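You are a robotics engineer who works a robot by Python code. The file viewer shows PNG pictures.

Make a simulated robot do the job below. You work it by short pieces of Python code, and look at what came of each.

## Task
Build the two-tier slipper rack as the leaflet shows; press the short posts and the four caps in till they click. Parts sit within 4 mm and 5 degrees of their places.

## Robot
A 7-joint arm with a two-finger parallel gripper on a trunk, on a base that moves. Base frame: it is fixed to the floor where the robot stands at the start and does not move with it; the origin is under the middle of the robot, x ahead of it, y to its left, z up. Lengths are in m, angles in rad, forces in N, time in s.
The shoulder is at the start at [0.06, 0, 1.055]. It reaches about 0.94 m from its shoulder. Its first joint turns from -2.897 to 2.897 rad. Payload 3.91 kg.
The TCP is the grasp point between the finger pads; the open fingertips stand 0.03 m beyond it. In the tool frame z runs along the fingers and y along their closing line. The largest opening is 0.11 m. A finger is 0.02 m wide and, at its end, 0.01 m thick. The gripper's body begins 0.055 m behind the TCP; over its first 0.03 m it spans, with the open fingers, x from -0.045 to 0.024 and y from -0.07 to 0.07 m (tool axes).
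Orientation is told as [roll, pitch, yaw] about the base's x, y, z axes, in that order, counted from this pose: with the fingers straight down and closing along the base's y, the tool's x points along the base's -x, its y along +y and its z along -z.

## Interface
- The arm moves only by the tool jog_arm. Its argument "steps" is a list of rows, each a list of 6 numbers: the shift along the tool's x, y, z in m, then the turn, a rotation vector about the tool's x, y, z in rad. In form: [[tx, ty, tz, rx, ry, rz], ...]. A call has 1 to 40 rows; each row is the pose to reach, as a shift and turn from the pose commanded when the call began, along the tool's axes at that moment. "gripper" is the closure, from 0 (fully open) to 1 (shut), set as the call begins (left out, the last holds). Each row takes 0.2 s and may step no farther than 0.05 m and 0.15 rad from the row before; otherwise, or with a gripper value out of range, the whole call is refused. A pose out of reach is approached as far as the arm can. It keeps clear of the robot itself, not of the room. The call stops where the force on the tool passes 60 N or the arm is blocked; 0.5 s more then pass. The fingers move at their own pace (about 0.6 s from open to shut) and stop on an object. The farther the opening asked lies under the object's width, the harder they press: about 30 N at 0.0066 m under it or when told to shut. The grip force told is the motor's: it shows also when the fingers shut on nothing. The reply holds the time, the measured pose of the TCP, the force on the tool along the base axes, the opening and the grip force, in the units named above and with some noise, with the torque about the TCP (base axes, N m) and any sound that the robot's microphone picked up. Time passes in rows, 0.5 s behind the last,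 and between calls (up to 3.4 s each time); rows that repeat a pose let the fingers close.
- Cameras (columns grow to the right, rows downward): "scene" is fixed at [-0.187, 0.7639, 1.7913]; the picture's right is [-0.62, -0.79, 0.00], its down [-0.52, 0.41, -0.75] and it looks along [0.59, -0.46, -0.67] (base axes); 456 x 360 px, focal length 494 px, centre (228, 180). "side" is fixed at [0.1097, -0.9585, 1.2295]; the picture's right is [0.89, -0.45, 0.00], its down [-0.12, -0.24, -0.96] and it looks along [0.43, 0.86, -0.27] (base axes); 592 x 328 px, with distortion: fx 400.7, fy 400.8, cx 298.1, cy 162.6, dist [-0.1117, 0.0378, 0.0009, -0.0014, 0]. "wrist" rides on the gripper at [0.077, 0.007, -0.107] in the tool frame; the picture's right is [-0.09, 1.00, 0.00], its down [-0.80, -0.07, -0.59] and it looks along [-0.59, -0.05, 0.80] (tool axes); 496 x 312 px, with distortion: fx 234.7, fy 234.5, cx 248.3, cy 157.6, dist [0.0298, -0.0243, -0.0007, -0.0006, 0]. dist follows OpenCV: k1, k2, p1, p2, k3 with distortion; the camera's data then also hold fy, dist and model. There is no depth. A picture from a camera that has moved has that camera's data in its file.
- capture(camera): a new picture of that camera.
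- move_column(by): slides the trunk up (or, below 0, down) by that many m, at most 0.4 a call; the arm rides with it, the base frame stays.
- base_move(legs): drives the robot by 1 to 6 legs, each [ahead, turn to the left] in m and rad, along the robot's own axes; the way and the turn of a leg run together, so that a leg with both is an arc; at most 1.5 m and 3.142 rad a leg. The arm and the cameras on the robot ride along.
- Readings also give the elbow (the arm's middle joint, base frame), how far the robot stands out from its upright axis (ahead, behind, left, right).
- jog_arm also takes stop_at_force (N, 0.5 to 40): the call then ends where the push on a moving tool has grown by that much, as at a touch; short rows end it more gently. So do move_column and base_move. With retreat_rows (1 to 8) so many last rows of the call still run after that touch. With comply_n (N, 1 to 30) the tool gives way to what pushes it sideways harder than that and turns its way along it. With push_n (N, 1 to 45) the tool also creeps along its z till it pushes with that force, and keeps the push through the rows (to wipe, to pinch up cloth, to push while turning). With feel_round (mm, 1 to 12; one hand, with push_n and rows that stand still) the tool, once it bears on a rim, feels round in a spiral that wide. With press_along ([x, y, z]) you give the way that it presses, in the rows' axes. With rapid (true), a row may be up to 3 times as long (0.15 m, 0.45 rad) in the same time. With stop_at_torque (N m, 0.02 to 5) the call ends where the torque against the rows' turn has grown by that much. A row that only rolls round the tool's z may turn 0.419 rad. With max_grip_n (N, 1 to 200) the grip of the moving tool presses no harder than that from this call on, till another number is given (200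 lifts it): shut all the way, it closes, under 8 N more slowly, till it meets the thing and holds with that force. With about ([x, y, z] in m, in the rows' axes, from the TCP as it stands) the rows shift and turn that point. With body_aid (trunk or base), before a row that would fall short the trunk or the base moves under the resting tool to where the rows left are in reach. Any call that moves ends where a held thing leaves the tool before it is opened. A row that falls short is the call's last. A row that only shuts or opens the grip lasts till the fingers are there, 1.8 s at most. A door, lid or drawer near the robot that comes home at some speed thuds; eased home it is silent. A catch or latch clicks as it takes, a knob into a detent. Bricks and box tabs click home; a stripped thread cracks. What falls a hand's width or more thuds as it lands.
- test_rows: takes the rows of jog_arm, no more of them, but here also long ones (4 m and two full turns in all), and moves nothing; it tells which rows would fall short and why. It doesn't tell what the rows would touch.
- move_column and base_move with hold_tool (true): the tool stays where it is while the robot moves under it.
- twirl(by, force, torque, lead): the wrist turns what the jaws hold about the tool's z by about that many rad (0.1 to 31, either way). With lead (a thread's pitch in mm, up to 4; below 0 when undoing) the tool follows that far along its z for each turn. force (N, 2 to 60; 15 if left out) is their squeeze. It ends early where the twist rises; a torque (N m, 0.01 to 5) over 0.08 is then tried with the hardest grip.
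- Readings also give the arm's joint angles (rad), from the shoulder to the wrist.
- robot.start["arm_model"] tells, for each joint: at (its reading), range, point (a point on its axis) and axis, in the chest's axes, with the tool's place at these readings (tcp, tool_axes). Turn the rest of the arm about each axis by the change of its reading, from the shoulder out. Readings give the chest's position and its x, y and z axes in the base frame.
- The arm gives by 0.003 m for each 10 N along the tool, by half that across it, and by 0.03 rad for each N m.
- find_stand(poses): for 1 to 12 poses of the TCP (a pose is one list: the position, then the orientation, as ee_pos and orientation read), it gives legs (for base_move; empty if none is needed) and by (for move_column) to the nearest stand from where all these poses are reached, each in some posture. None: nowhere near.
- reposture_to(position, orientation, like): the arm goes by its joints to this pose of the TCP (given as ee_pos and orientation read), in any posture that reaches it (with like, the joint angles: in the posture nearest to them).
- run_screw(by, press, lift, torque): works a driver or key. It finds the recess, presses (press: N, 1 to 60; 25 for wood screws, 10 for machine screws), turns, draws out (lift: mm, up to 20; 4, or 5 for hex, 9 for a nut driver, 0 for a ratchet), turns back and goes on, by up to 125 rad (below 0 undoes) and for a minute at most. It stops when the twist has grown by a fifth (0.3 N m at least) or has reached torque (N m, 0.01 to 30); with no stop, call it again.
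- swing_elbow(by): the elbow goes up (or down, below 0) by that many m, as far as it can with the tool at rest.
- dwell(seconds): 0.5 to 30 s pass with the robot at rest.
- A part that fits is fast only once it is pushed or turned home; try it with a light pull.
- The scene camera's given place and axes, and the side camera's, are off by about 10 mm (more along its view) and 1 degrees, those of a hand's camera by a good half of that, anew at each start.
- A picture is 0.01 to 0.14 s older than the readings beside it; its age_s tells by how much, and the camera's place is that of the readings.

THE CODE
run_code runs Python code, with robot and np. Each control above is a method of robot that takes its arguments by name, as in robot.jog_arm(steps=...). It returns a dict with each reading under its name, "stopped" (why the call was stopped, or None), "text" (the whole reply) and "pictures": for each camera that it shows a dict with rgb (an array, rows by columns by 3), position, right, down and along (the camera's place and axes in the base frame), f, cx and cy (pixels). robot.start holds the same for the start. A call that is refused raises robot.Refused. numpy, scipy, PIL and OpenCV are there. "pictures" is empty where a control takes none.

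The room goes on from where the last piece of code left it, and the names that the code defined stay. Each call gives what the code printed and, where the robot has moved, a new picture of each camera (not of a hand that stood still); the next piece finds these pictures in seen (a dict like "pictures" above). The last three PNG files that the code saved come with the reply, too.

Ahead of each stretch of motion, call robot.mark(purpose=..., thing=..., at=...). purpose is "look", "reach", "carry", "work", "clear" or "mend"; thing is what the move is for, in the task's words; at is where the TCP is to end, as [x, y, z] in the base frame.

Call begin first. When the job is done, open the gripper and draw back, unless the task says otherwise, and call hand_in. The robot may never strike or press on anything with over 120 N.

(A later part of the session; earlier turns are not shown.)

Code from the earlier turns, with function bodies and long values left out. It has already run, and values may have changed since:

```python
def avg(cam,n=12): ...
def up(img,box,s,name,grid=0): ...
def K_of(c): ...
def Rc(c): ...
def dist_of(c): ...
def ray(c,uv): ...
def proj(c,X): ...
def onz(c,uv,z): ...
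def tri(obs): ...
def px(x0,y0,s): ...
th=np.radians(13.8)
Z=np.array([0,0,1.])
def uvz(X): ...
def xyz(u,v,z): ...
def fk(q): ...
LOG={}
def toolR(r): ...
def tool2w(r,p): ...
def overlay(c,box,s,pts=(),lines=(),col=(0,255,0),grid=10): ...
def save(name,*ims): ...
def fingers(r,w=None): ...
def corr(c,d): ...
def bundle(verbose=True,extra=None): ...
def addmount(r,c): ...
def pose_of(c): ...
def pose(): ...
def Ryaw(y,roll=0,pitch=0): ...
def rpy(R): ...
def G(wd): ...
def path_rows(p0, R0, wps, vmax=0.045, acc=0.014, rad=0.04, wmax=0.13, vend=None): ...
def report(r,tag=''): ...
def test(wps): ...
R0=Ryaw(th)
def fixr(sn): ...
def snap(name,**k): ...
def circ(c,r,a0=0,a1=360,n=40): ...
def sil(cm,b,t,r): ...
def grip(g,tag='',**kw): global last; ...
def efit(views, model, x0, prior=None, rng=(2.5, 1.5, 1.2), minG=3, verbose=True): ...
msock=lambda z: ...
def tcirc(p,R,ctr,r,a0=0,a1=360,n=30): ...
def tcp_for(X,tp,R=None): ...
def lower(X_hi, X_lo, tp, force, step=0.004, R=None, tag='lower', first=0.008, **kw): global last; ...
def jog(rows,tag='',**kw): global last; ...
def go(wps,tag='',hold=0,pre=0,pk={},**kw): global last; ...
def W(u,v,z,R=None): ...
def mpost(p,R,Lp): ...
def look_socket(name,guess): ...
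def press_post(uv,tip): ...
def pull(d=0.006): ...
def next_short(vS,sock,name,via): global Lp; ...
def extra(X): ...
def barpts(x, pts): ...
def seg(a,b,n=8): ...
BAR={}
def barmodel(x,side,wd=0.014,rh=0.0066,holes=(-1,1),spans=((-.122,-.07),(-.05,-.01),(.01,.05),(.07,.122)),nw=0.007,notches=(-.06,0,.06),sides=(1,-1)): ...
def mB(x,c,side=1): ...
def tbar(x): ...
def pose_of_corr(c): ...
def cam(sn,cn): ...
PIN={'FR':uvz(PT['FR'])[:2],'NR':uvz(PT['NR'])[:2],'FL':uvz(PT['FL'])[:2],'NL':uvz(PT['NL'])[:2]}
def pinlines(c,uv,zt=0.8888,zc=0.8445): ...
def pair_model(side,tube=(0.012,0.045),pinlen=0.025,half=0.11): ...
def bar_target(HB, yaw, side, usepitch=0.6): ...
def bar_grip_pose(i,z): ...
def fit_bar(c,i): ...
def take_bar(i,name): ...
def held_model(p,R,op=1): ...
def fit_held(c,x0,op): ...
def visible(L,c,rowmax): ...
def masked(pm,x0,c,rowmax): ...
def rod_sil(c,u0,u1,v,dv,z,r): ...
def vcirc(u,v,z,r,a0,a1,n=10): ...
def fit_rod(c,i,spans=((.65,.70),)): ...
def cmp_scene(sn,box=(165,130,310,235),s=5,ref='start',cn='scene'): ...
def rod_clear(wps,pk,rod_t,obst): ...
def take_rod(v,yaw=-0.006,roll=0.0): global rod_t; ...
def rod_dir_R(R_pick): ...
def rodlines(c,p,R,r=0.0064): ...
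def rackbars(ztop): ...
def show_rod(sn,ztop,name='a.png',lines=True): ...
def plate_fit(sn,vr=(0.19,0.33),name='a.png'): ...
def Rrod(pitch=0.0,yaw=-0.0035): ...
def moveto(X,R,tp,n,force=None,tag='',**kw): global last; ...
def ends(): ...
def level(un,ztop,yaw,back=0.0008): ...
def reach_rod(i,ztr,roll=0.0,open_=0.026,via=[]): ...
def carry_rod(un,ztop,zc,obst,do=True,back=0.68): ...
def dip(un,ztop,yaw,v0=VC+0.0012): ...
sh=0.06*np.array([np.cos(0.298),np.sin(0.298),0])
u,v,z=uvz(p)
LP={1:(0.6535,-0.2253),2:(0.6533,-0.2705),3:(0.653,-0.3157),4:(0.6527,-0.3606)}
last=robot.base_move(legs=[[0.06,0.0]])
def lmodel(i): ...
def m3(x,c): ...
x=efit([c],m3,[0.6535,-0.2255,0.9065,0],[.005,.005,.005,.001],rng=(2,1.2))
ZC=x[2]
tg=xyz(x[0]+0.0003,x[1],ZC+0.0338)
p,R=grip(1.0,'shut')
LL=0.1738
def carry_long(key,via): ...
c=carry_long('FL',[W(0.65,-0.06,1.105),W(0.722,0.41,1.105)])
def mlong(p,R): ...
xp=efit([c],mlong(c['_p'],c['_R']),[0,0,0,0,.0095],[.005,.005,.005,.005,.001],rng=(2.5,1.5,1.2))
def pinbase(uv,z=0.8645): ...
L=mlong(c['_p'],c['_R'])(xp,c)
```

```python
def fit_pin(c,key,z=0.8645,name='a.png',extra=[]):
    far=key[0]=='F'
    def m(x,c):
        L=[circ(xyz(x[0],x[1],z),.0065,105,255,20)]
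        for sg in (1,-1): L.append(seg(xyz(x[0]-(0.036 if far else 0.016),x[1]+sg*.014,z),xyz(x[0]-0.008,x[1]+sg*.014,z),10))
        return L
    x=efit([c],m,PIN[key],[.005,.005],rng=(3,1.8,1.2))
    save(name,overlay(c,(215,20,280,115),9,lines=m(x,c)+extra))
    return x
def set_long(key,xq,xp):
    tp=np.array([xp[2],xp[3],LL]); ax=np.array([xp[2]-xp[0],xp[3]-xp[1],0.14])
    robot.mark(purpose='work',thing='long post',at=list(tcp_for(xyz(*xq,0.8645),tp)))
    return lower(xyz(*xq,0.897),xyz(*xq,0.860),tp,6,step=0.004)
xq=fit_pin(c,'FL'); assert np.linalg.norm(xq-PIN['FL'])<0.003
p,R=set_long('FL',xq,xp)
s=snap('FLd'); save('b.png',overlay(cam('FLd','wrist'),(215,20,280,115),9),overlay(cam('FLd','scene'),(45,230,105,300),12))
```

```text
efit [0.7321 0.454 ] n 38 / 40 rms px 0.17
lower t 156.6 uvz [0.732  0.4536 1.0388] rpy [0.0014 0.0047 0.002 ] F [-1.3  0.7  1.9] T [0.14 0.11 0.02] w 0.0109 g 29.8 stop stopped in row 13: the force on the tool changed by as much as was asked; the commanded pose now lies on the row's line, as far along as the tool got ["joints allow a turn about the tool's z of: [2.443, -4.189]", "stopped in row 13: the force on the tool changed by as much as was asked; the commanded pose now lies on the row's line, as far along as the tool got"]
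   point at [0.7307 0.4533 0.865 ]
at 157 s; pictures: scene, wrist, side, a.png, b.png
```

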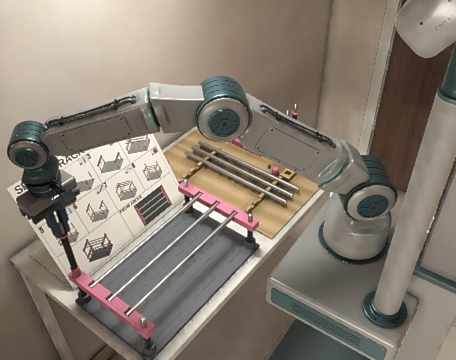

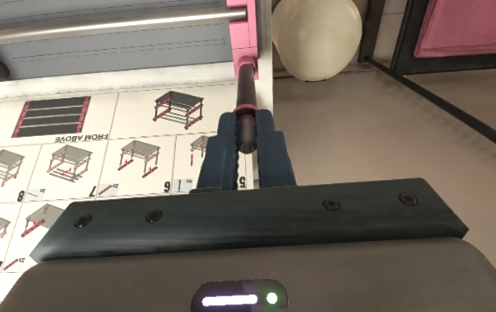

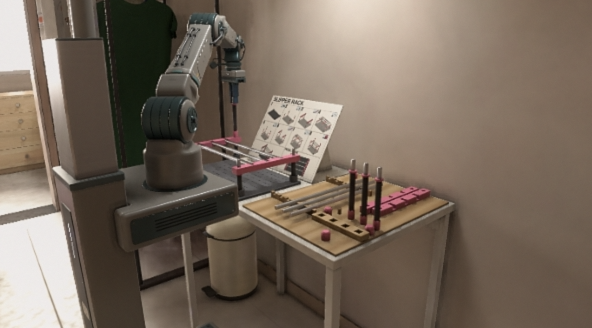

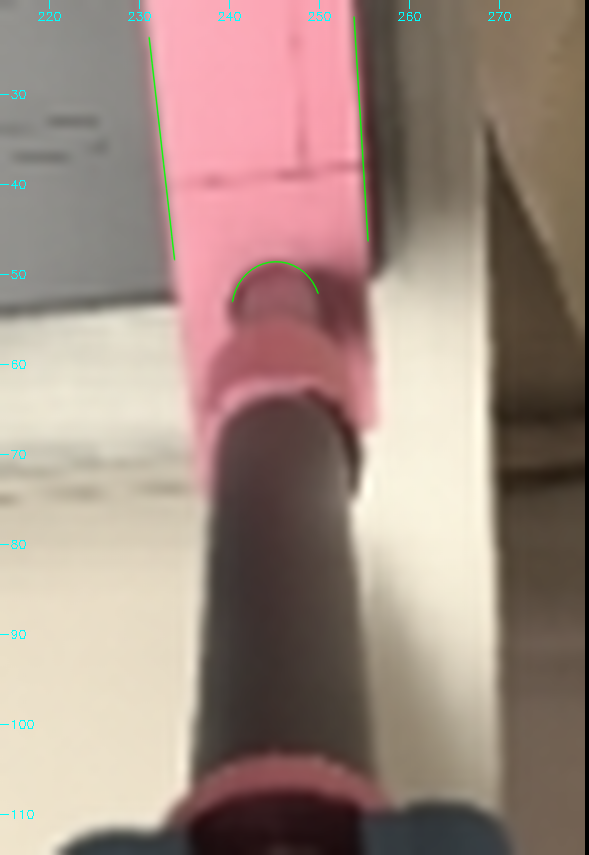

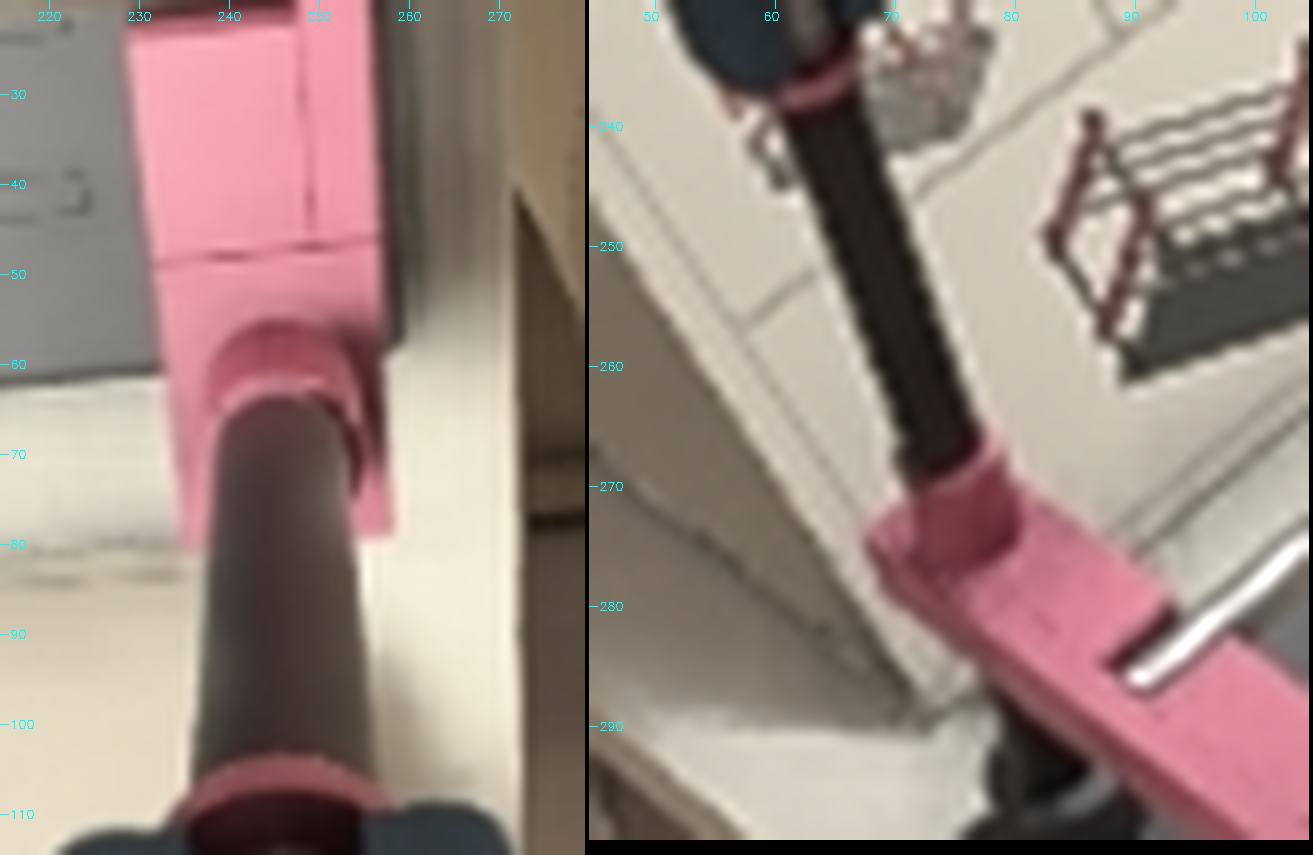

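```python
def reach_long(i,via=[]):
    p,R=pose(); u,v,z=uvz(p)
    robot.mark(purpose='clear',thing='long post',at=list(p+0.055*Z))
    grip(G(0.032),'open'); snap('Lrel%d'%i)
    robot.mark(purpose='reach',thing='long post',at=list(xyz(*LP[i],ZC+0.034)))
    go([(xyz(u,v,1.105),R)]+via+[W(LP[i][0],LP[i][1]+0.01,1.04),W(*LP[i],0.982)],pk=dict(rad=[0.025]+[0.06]*len(via)+[0.04]))
    sn='L%dh'%i; snap(sn); c=cam(sn,'wrist')
    x=efit([c],lmodel(i),[*LP[i],ZC],[.005,.005,.0005],rng=(3,2,1.2))
    return c,x
def take_long(i,x):
    tg=xyz(x[0]+0.0003,x[1],ZC+0.0338)
    go([(tg,R0)],pk=dict(acc=0.01))
    p,R=grip(1.0,'shut'); snap('L%dg'%i)
    assert 0.009<last['width']<0.013
c,x=reach_long(2,[W(0.66,0.15,1.10)])
save('a.png',overlay(c,(150,20,320,170),5,lines=lmodel(2)(x,c)),overlay(cam('Lrel2','wrist'),(190,20,310,170),5))
```

```text
open t 157.9 uvz [0.7325 0.455  1.0379] rpy [-0.0066 -0.0014  0.0029] F [-0.1 -0.2  1.1] T [-0.02 -0.    0.01] w 0.0319 g 0.0 stop None ['mean force: [-0.1, 0.05, 0.23]', "joints allow a turn about the tool's z of: [2.443, -4.189]"]
 n=21 t 162.6 uvz [ 0.6549 -0.2728  0.981 ] rpy [0.0019 0.0041 0.0014] F [-0.3 -0.8  0.6] T [ 0.01 -0.    0.  ] w 0.0319 g 0.0 stop None ["joints allow a turn about the tool's z of: [4.538, -3.316]"]
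efit [ 0.6548 -0.2708  0.9031] n 81 / 88 rms px 0.37
at 163 s; pictures: scene, wrist, side, a.png
```

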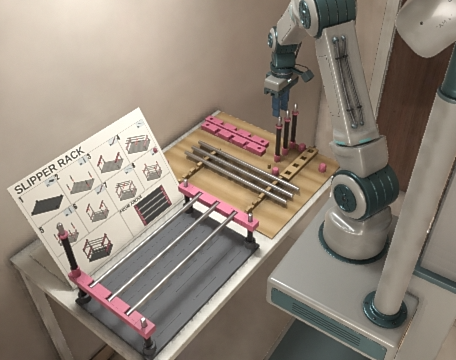

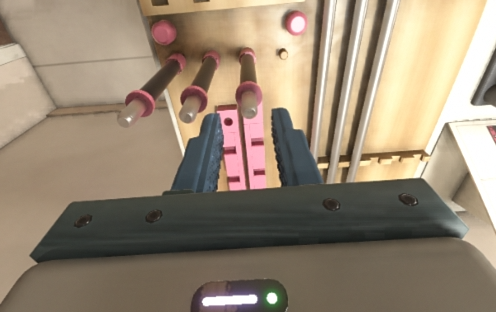

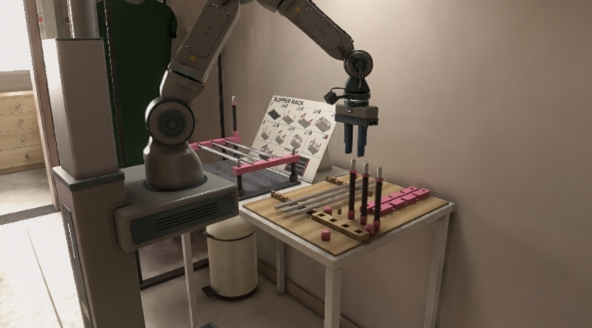

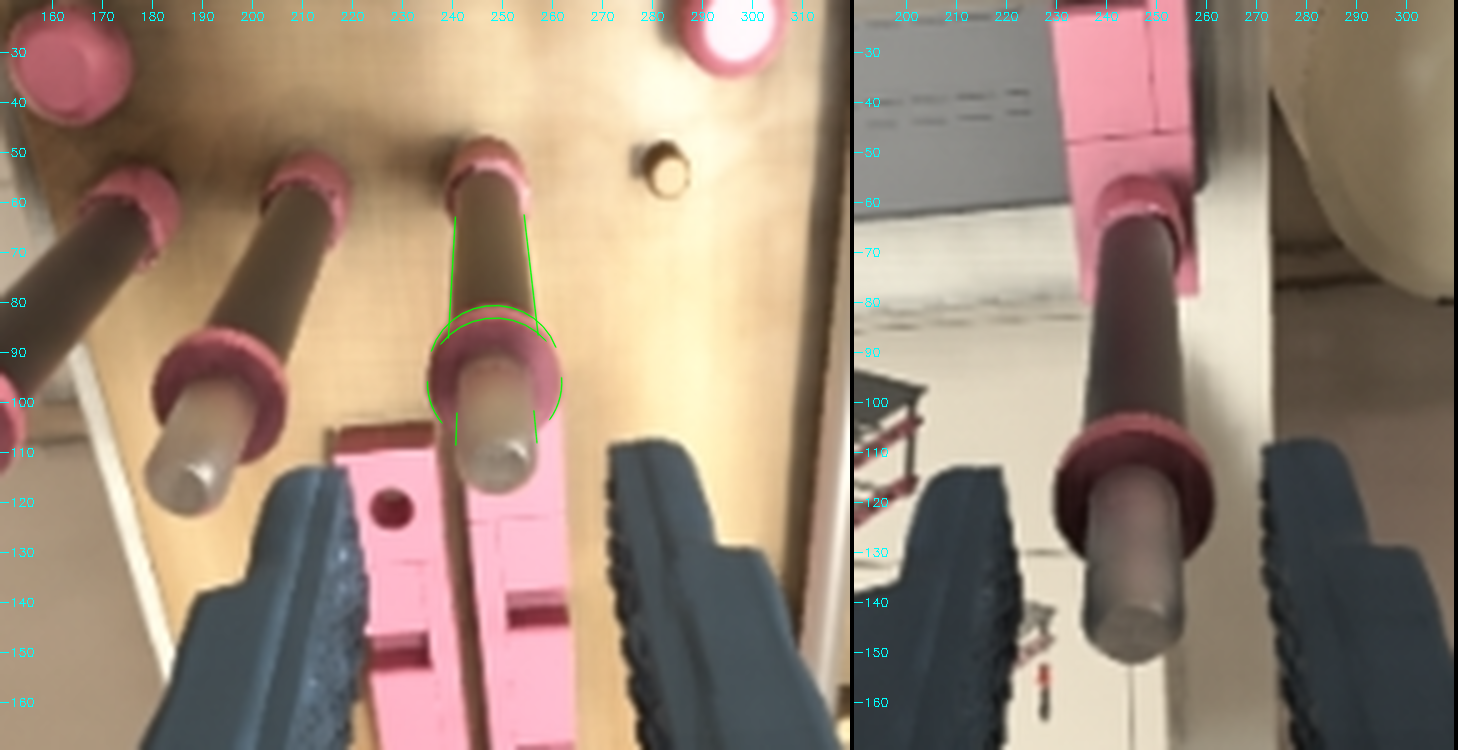

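```python
take_long(2,x)
c=carry_long('NL',[W(0.635,-0.08,1.105),W(0.52,0.41,1.105)])
xp=efit([c],mlong(c['_p'],c['_R']),[0,0,0,0,.0093],[.005,.005,.005,.005,.0003],rng=(2.5,1.5,1.2))
xq=fit_pin(c,'NL',extra=mlong(c['_p'],c['_R'])(xp,c))
print('sleeve',uvz(c['_p']+c['_R']@[xp[2],xp[3],LL]))
```

```text
n=4 t 163.8 uvz [ 0.6537 -0.2691  0.937 ] rpy [0.0022 0.0062 0.0032] F [ 0.3 -0.5 -0.5] T [-0.01  0.03  0.01] w 0.0319 g 0.0 stop None ["joints allow a turn about the tool's z of: [4.538, -3.316]"]
shut t 164.5 uvz [ 0.6525 -0.2709  0.9384] rpy [ 0.0053 -0.0013  0.0022] F [-0.5 -0.6  1.5] T [-0.09  0.02  0.01] w 0.0109 g 29.8 stop None ['mean force: [0.04, -0.56, 1.21]', "joints allow a turn about the tool's z of: [4.538, -3.316]"]
 n=22 t 169.5 uvz [0.5154 0.4576 1.0828] rpy [-0.0023  0.0036 -0.0064] F [ 0.1 -0.4  0.1] T [0.03 0.   0.05] w 0.0109 g 30.3 stop None ["joints allow a turn about the tool's z of: [1.92, -4.887]"]
efit [0.0007 0.0006 0.0039 0.0003 0.0073] n 72 / 96 rms px 0.47
efit [0.5125 0.4537] n 40 / 40 rms px 0.26
sleeve [0.5109 0.4575 0.9091]
at 169 s; pictures: scene, wrist, side, a.png
```

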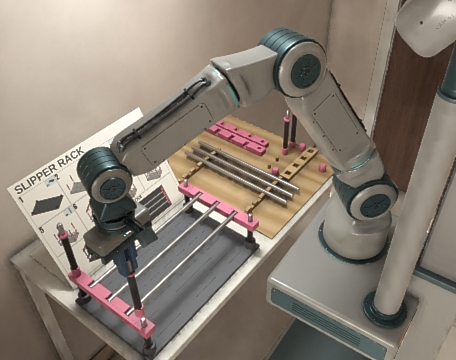

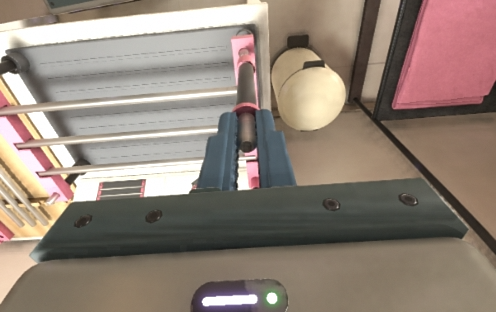

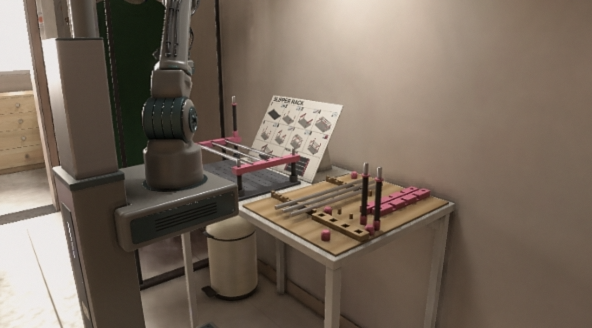

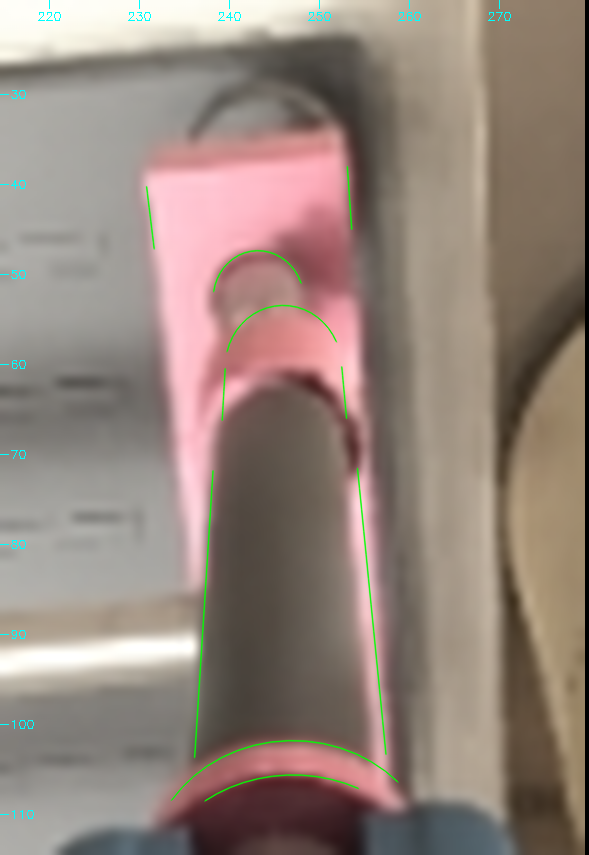

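```python
def mlong(p,R):
    def m(x,c):
        top=np.array([x[0],x[1],LL-0.1404]); bot=np.array([x[2],x[3],LL])
        g=lambda t:top+(bot-top)*t
        f=lambda t:p+R@g(t)
        return [tcirc(p,R,top,.011,150,210,12),tcirc(p,R,top+[0,0,.006],.011,130,230,16)]+sil(c,f(.18),f(.7),.0079)+[tcirc(p,R,g(x[4]),.0079,115,215,20)]
    return m
c0=cam('FLL','wrist')
x0=efit([c0],mlong(c0['_p'],c0['_R']),[-0.0003,0,0.0004,-0.0005,0.81],[.005,.005,.0001,.005,.1],rng=(2.5,1.5,1.2))
TJ=x0[4]
xp=efit([c],mlong(c['_p'],c['_R']),[0,0,0.002,0,TJ],[.005,.005,.005,.005,.0005],rng=(2.5,1.5,1.2))
xq=fit_pin(c,'NL',extra=mlong(c['_p'],c['_R'])(xp,c))
print('sleeve',uvz(c['_p']+c['_R']@[xp[2],xp[3],LL]))
```

```text
efit [-0.0004 -0.0002  0.0004  0.0005  0.8063] n 70 / 72 rms px 0.44
efit [0.0007 0.0001 0.0022 0.0015 0.8063] n 68 / 72 rms px 0.48
efit [0.5125 0.4537] n 40 / 40 rms px 0.26
sleeve [0.5126 0.4587 0.909 ]
at 169 s; pictures: a.png
```

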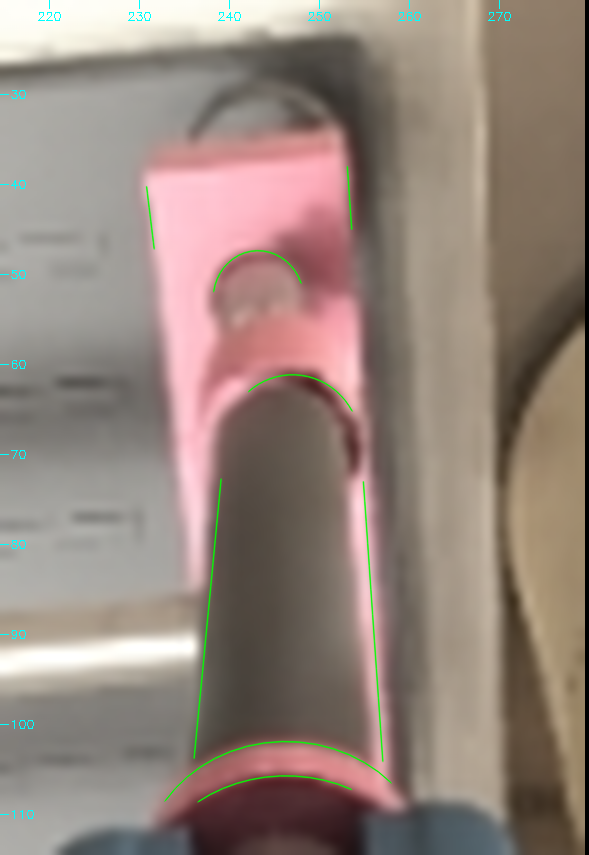

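```python
def mlong(p,R):
    def m(x,c):
        top=np.array([x[0],x[1],LL-0.1404]); bot=np.array([x[2],x[3],LL])
        g=lambda t:top+(bot-top)*t
        return [tcirc(p,R,top,.011,150,210,12),tcirc(p,R,top+[0,0,.006],.011,130,230,16),tcirc(p,R,g(x[4]),.0079,170,250,20)]
    return m
TJ=efit([c0],mlong(c0['_p'],c0['_R']),[-0.0003,0,0.0004,-0.0004,0.81],[.005,.00005,.00005,.00005,.1],rng=(2.5,1.5,1.2))[4]
def fit_long(c): return efit([c],mlong(c['_p'],c['_R']),[0,0,0.001,-0.0004,TJ],[.005,.00005,.005,.00005,.0002],rng=(3,1.5,1.2))
xp=fit_long(c); assert abs(xp[2]-0.002)<0.0015
p,R=set_long('NL',xq,xp)
s=snap('NLd'); save('b.png',overlay(cam('NLd','wrist'),(215,20,280,115),9),overlay(cam('NLd','scene'),(115,280,175,350),12))
```

```text
efit [-0.0004  0.      0.0004 -0.0004  0.7924] n 46 / 48 rms px 0.15
efit [-0.0019 -0.      0.0021 -0.0004  0.7924] n 44 / 48 rms px 0.24
lower t 172.7 uvz [0.5134 0.4543 1.0371] rpy [0.0009 0.0018 0.0021] F [-1.8  0.5  2.2] T [ 0.11  0.15 -0.01] w 0.0109 g 30.2 stop stopped in row 12: the force on the tool changed by as much as was asked; the commanded pose now lies on the row's line, as far along as the tool got ["joints allow a turn about the tool's z of: [2.793, -4.887]", "stopped in row 12: the force on the tool changed by as much as was asked; the commanded pose now lies on the row's line, as far along as the tool got"]
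   point at [0.511  0.454  0.8633]
at 173 s; pictures: scene, wrist, side, b.png
```

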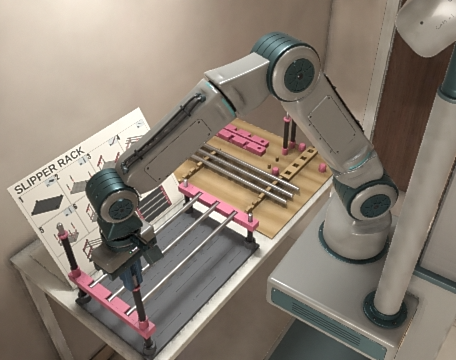

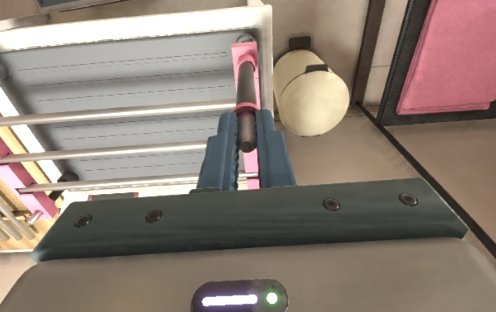

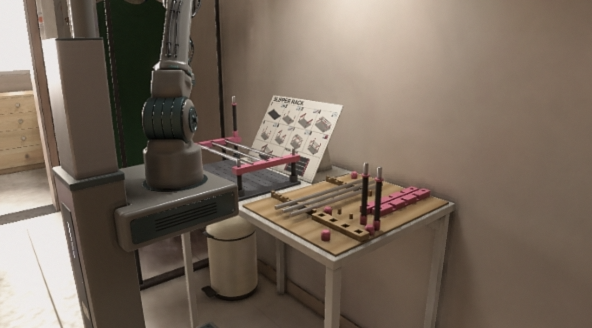

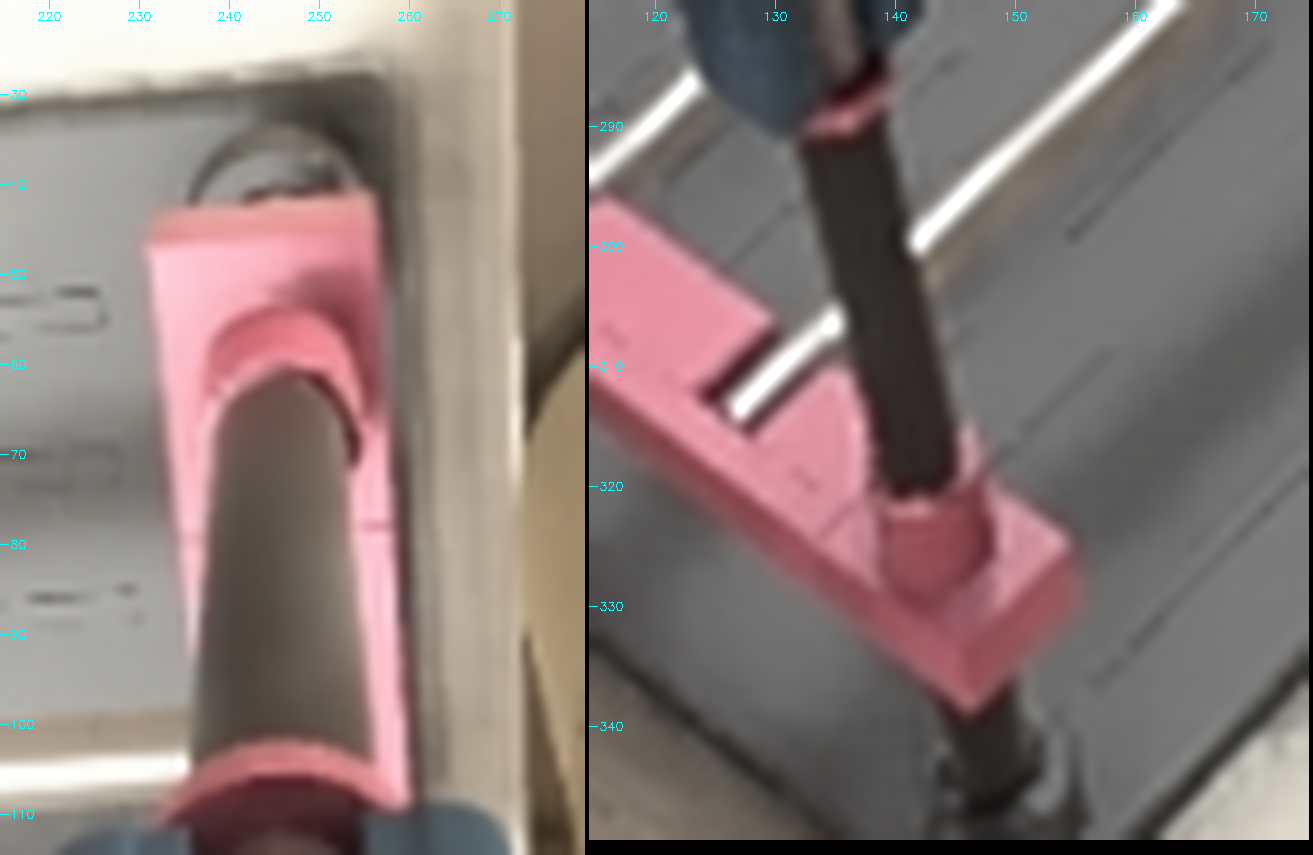

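```python
c,x=reach_long(3,[W(0.60,0.05,1.10)])
assert np.linalg.norm(x[:2]-LP[3])<0.004
take_long(3,x)
c=carry_long('FR',[W(0.68,-0.17,1.10),W(0.725,0.04,1.105)])
xp=fit_long(c)
xq=fit_pin(c,'FR',extra=mlong(c['_p'],c['_R'])(xp,c))
print('sleeve',uvz(c['_p']+c['_R']@[xp[2],xp[3],LL]))
```

```text
open t 173.3 uvz [0.5144 0.4533 1.0368] rpy [-0.0072 -0.0023  0.0029] F [-0.2 -0.5 -0.7] T [0.01 0.01 0.01] w 0.0322 g 0.0 stop None ['mean force: [-0.53, 0.35, 0.57]', "joints allow a turn about the tool's z of: [2.793, -4.887]"]
 n=22 t 178.4 uvz [ 0.6531 -0.3156  0.9781] rpy [0.0041 0.0008 0.0036] F [ 0.4  0.3 -1. ] T [ 0.01 -0.03  0.  ] w 0.0322 g 0.1 stop None ["joints allow a turn about the tool's z of: [4.538, -3.142]"]
efit [ 0.6537 -0.3167  0.9026] n 82 / 88 rms px 0.37
 n=4 t 179.5 uvz [ 0.6536 -0.3157  0.9386] rpy [ 0.0052  0.0037 -0.0038] F [ 0.5 -0.  -0.8] T [ 0.04 -0.02 -0.01] w 0.0322 g 0.1 stop None ["joints allow a turn about the tool's z of: [4.538, -3.142]"]
shut t 180.1 uvz [ 0.6536 -0.3158  0.9386] rpy [ 0.005   0.0037 -0.0038] F [ 0.3  0.4 -0.3] T [-0.02  0.01  0.04] w 0.0109 g 30.0 stop None ['mean force: [-0.14, 0.09, -0.14]', "joints allow a turn about the tool's z of: [4.538, -3.142]"]
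 n=14 t 183.4 uvz [0.73   0.0747 1.0858] rpy [-0.0044 -0.0042  0.0022] F [ 0.4  0.9 -0.6] T [-0.02 -0.01  0.02] w 0.0109 g 29.9 stop None ["joints allow a turn about the tool's z of: [3.84, -3.316]"]
efit [ 0.0007 -0.      0.0042 -0.0004  0.7924] n 46 / 48 rms px 0.29
efit [0.7305 0.0734] n 40 / 40 rms px 0.29
sleeve [0.7266 0.0735 0.9119]
at 183 s; pictures: scene, wrist, side, a.png
```

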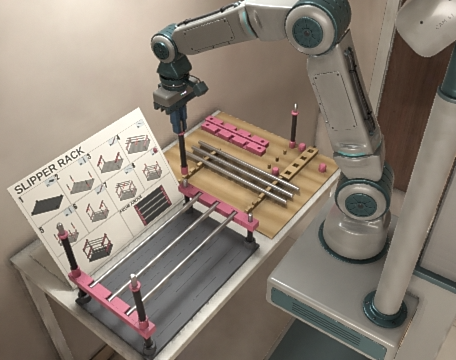

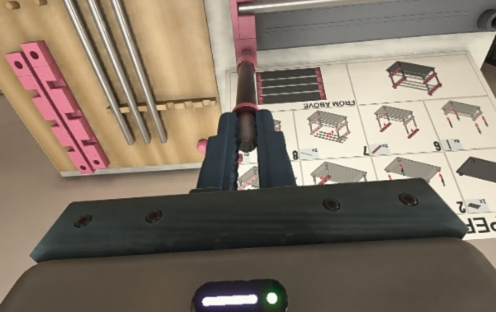

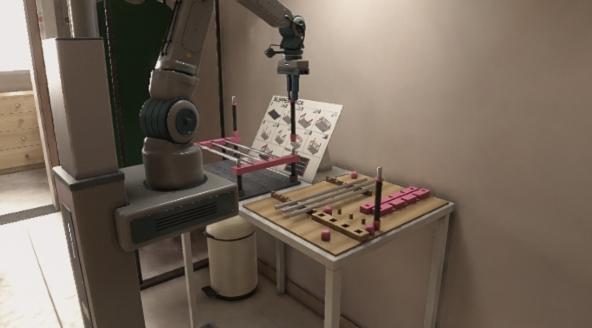

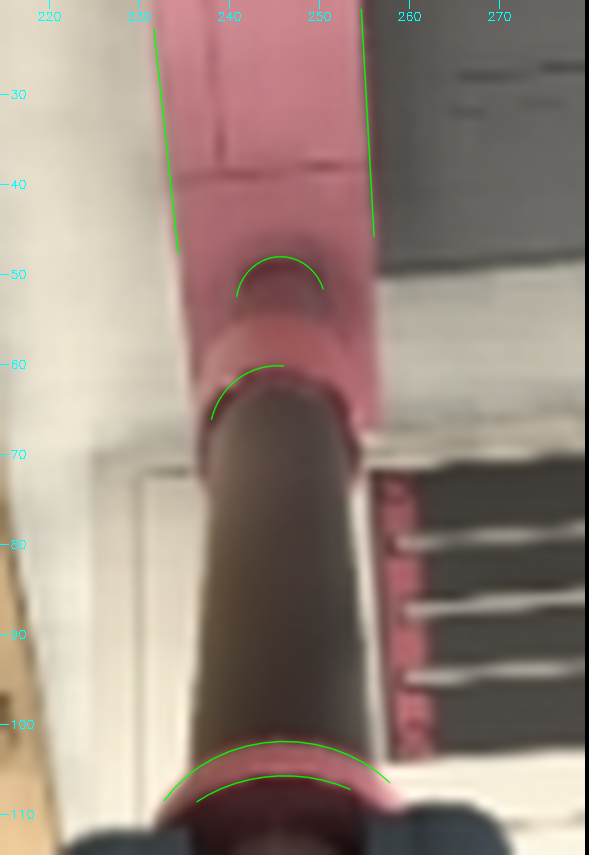

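```python
xp[2]=0.0019; xq[0]+=0.0003
p,R=set_long('FR',xq,xp)
s=snap('FRd'); save('b.png',overlay(cam('FRd','wrist'),(215,20,280,115),9),overlay(cam('FRd','scene'),(160,140,220,210),12))
```

```text
lower t 186.8 uvz [0.7324 0.0733 1.0374] rpy [ 0.0036 -0.0004  0.0009] F [-0.2 -0.4  0.8] T [-0.03 -0.    0.  ] w 0.0109 g 30.2 stop stopped in row 12: the force on the tool changed by as much as was asked; the commanded pose now lies on the row's line, as far along as the tool got ["joints allow a turn about the tool's z of: [3.84, -4.189]", "stopped in row 12: the force on the tool changed by as much as was asked; the commanded pose now lies on the row's line, as far along as the tool got"]
   point at [0.7306 0.0735 0.8636]
at 187 s; pictures: scene, wrist, side, b.png
```

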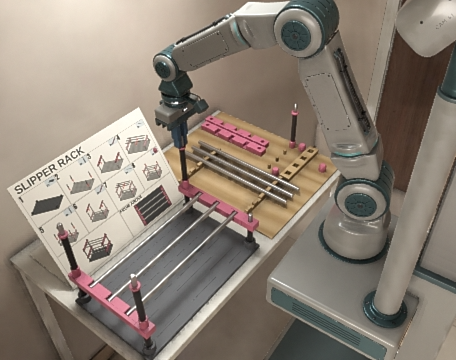

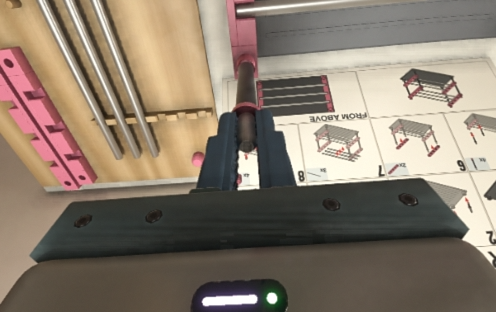

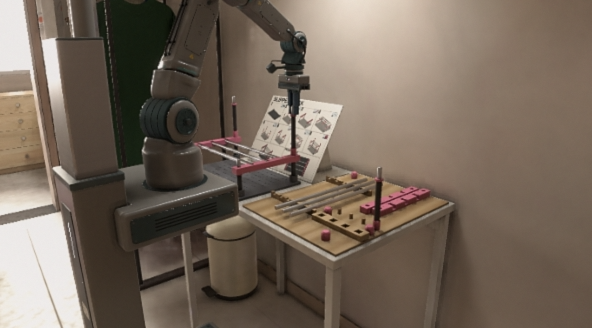

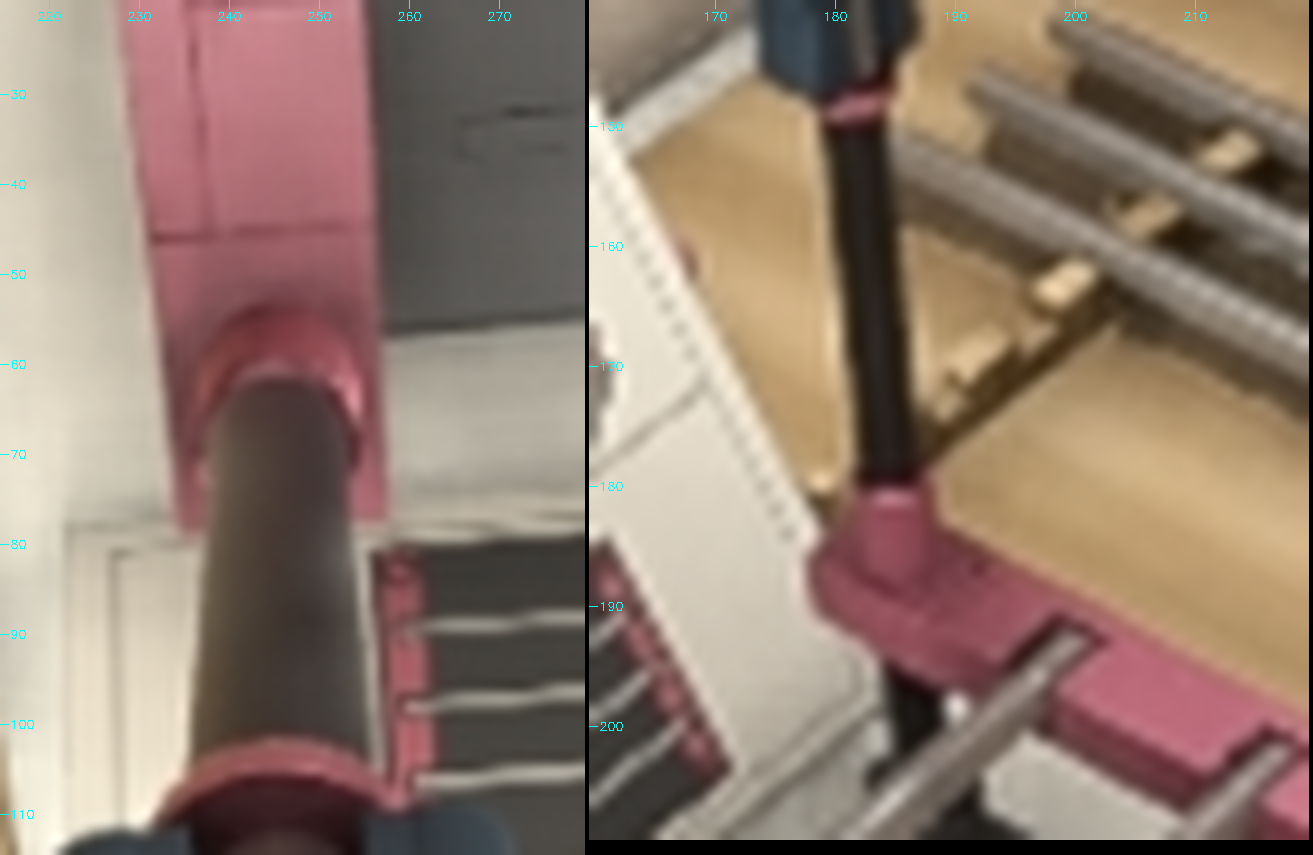

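```python
c,x=reach_long(4,[W(0.70,-0.10,1.10)])
assert np.linalg.norm(x[:2]-LP[4])<0.004
take_long(4,x)
c=carry_long('NR',[W(0.60,-0.20,1.10),W(0.52,0.04,1.105)])
xp=fit_long(c)
xq=fit_pin(c,'NR',extra=mlong(c['_p'],c['_R'])(xp,c))
print('sleeve',uvz(c['_p']+c['_R']@[xp[2],xp[3],LL]),last['joint angles'])
```

```text
open t 187.4 uvz [0.7332 0.0734 1.0378] rpy [0.0029 0.0011 0.0024] F [0.4 0.3 0.5] T [-0.01  0.02 -0.03] w 0.032 g 0.1 stop None ['mean force: [-0.07, 0.1, 0.12]', "joints allow a turn about the tool's z of: [3.84, -4.189]"]
 n=15 t 190.9 uvz [ 0.6503 -0.3615  0.9827] rpy [ 0.0034 -0.0011 -0.0061] F [ 0.1 -0.8  0.1] T [0.01 0.02 0.  ] w 0.032 g 0.1 stop None ["joints allow a turn about the tool's z of: [4.538, -3.142]"]
efit [ 0.6531 -0.3625  0.9032] n 81 / 88 rms px 0.31
 n=4 t 192.0 uvz [ 0.6542 -0.3614  0.9385] rpy [-0.0052 -0.0067  0.0003] F [ 0.2 -0.7  0.4] T [ 0.    0.   -0.03] w 0.032 g 0.2 stop None ["joints allow a turn about the tool's z of: [4.538, -3.142]"]
shut t 192.6 uvz [ 0.6554 -0.3615  0.9381] rpy [-0.0062 -0.0006  0.0005] F [-1.   0.1  3.3] T [ 0.09  0.11 -0.02] w 0.0108 g 30.3 stop None ['mean force: [-0.05, 0.12, 1.57]', "joints allow a turn about the tool's z of: [4.538, -3.142]"]
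 n=15 t 196.0 uvz [0.509  0.0754 1.0871] rpy [0.0003 0.0026 0.0036] F [-0.5  0.6 -0.2] T [0.   0.02 0.03] w 0.0108 g 30.0 stop None ["joints allow a turn about the tool's z of: [2.967, -4.712]"]
efit [ 0.0011  0.      0.0032 -0.0003  0.7924] n 42 / 48 rms px 0.39
efit [0.5112 0.0739] n 40 / 40 rms px 0.25
sleeve [0.5053 0.0752 0.9133] [-0.103, -0.276, 0.141, 2.363, 0.044, 1.056, 0.269]
at 196 s; pictures: scene, wrist, side, a.png
```

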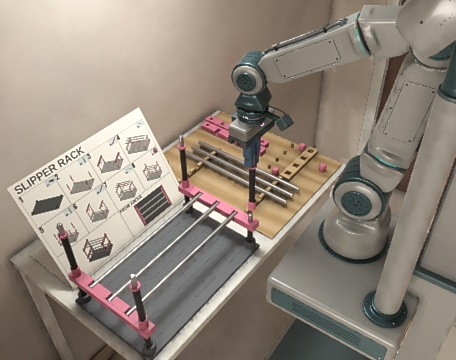

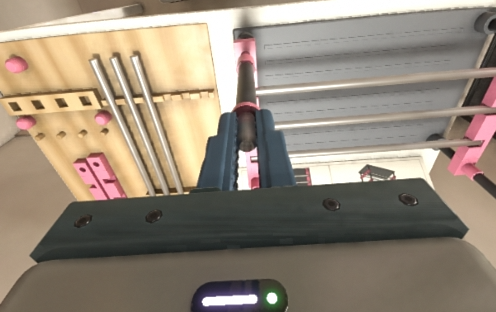

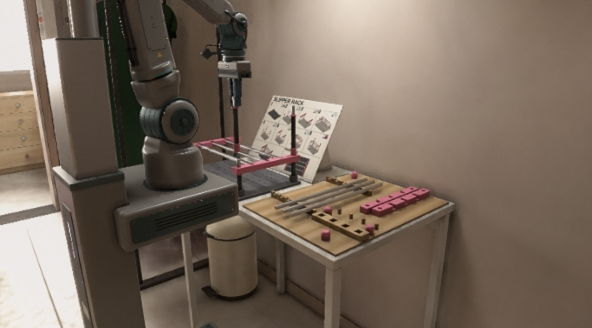

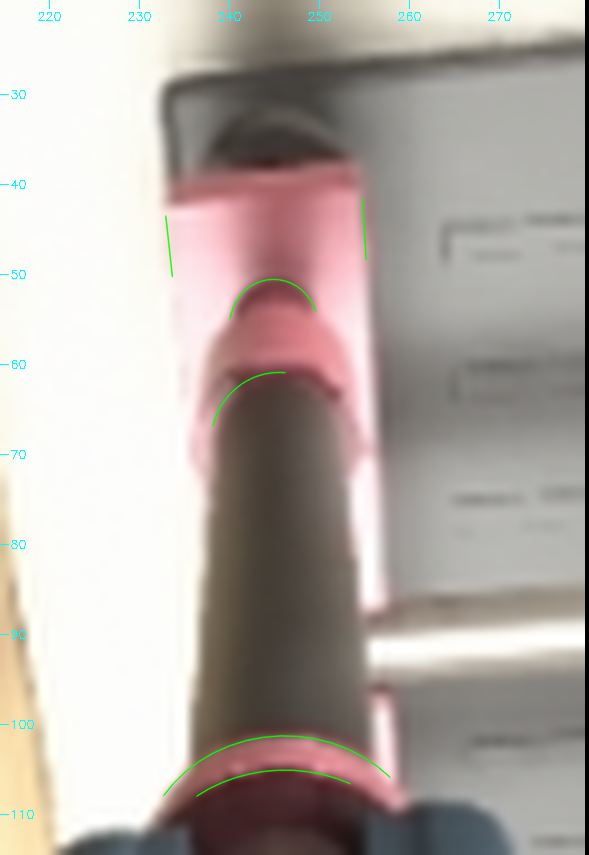

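```python
xp[2]=0.0024
p,R=set_long('NR',xq,xp)
s=snap('NRd'); save('b.png',overlay(cam('NRd','wrist'),(215,20,280,115),9),overlay(cam('NRd','side'),(215,110,275,180),12))
```

```text
lower t 199.4 uvz [0.5141 0.0752 1.0378] rpy [-0.0012 -0.0053 -0.007 ] F [-0.7 -0.5  0.4] T [0.01 0.15 0.05] w 0.0108 g 29.9 stop stopped in row 13: the force on the tool changed by as much as was asked; the commanded pose now lies on the row's line, as far along as the tool got ["joints allow a turn about the tool's z of: [4.014, -3.491]", "stopped in row 13: the force on the tool changed by as much as was asked; the commanded pose now lies on the row's line, as far along as the tool got"]
   point at [0.5126 0.0747 0.864 ]
at 199 s; pictures: scene, wrist, side, b.png
```

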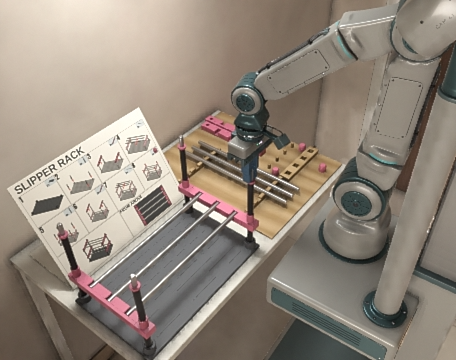

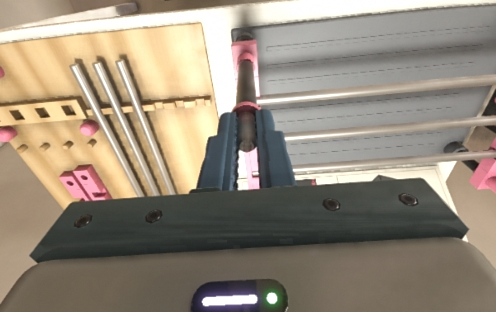

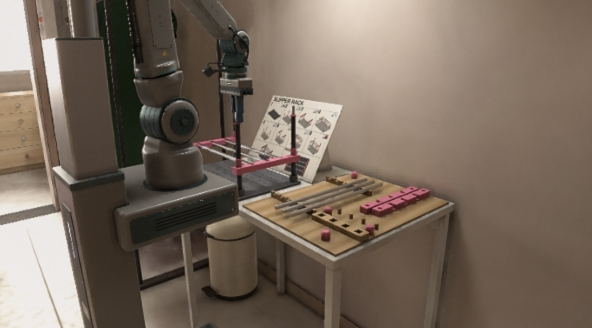

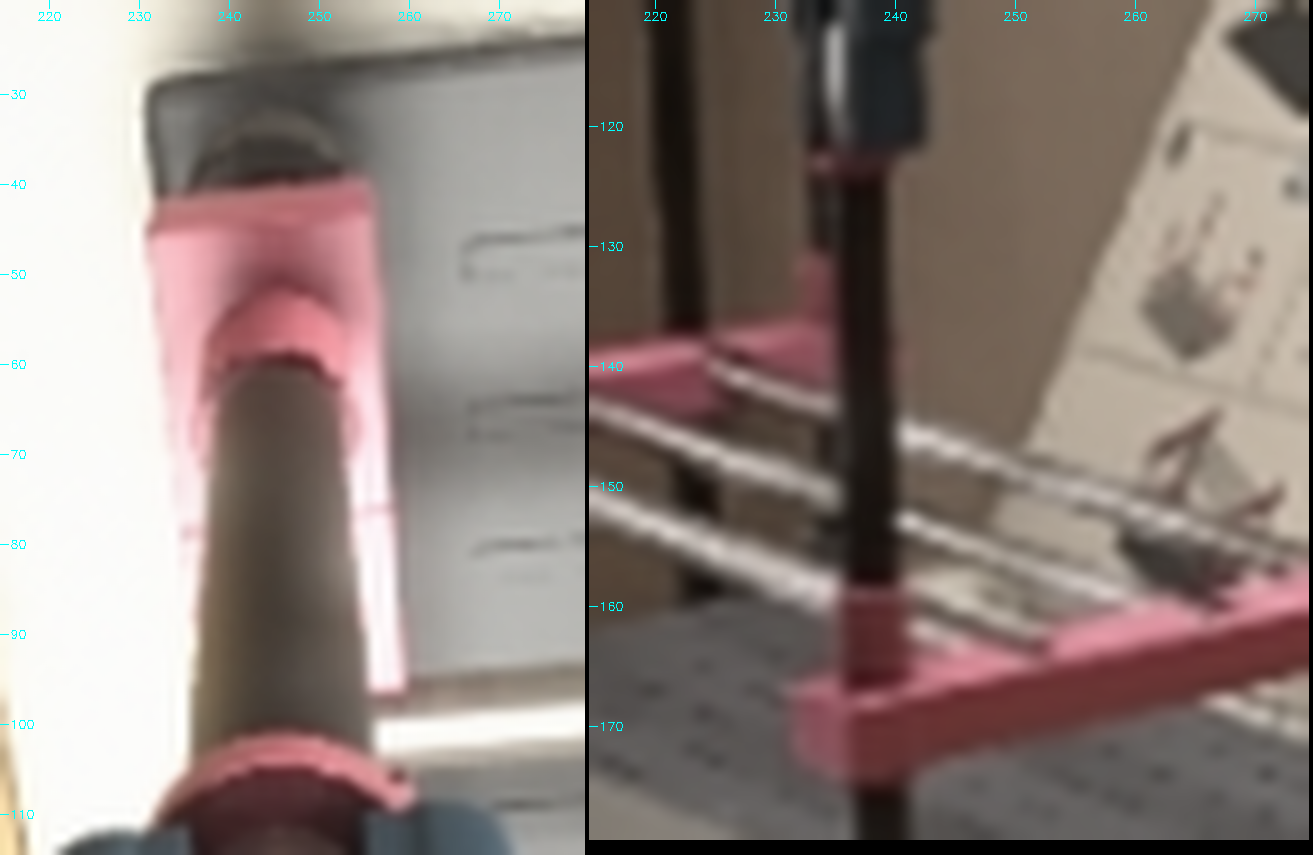

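```python
p,R=pose(); u,v,z=uvz(p)
robot.mark(purpose='clear',thing='long post',at=list(p+0.055*Z))
grip(G(0.032),'open'); snap('Lrel5')
X,Rb=bar_grip_pose(3,0.828)
robot.mark(purpose='reach',thing='side bar',at=list(X))
go([(xyz(u,v,1.105),R),(xyz(0.66,-0.14,1.10),Ryaw(th-0.75)),(X+0.10*Z,Rb),(X,Rb)],gripper=0.0,pk=dict(rad=[0.025,0.08,0.05],wmax=0.14))
s=snap('B3h'); c=cam('B3h','wrist')
b0=BAR[3].copy(); L=fit_bar(c,3); print(BAR[3]-b0)
save('a.png',overlay(c,(40,20,456,200),3,lines=L+fingers(s['r'])))
```

```text
open t 199.9 uvz [0.5135 0.0742 1.0379] rpy [ 0.0008 -0.0049 -0.0067] F [ 0.8  0.1 -0.3] T [-0.01  0.    0.02] w 0.0319 g 0.0 stop None ['mean force: [-0.16, -0.03, 0.22]', "joints allow a turn about the tool's z of: [4.014, -3.491]"]
 n=23 t 205.4 uvz [ 0.8439 -0.3082  0.8263] rpy [-0.0015  0.0005 -1.573 ] F [-0.  -0.9 -0.1] T [-0.02 -0.01 -0.01] w 0.1097 g 0.1 stop None ["joints allow a turn about the tool's z of: [2.443, -4.538]"]
efit [ 0.8433 -0.3053 -0.0024  0.7851] n 119 / 120 rms px 0.2
[ 0.0004 -0.0015  0.0059 -0.0004]
at 205 s; pictures: scene, wrist, side, a.png
```

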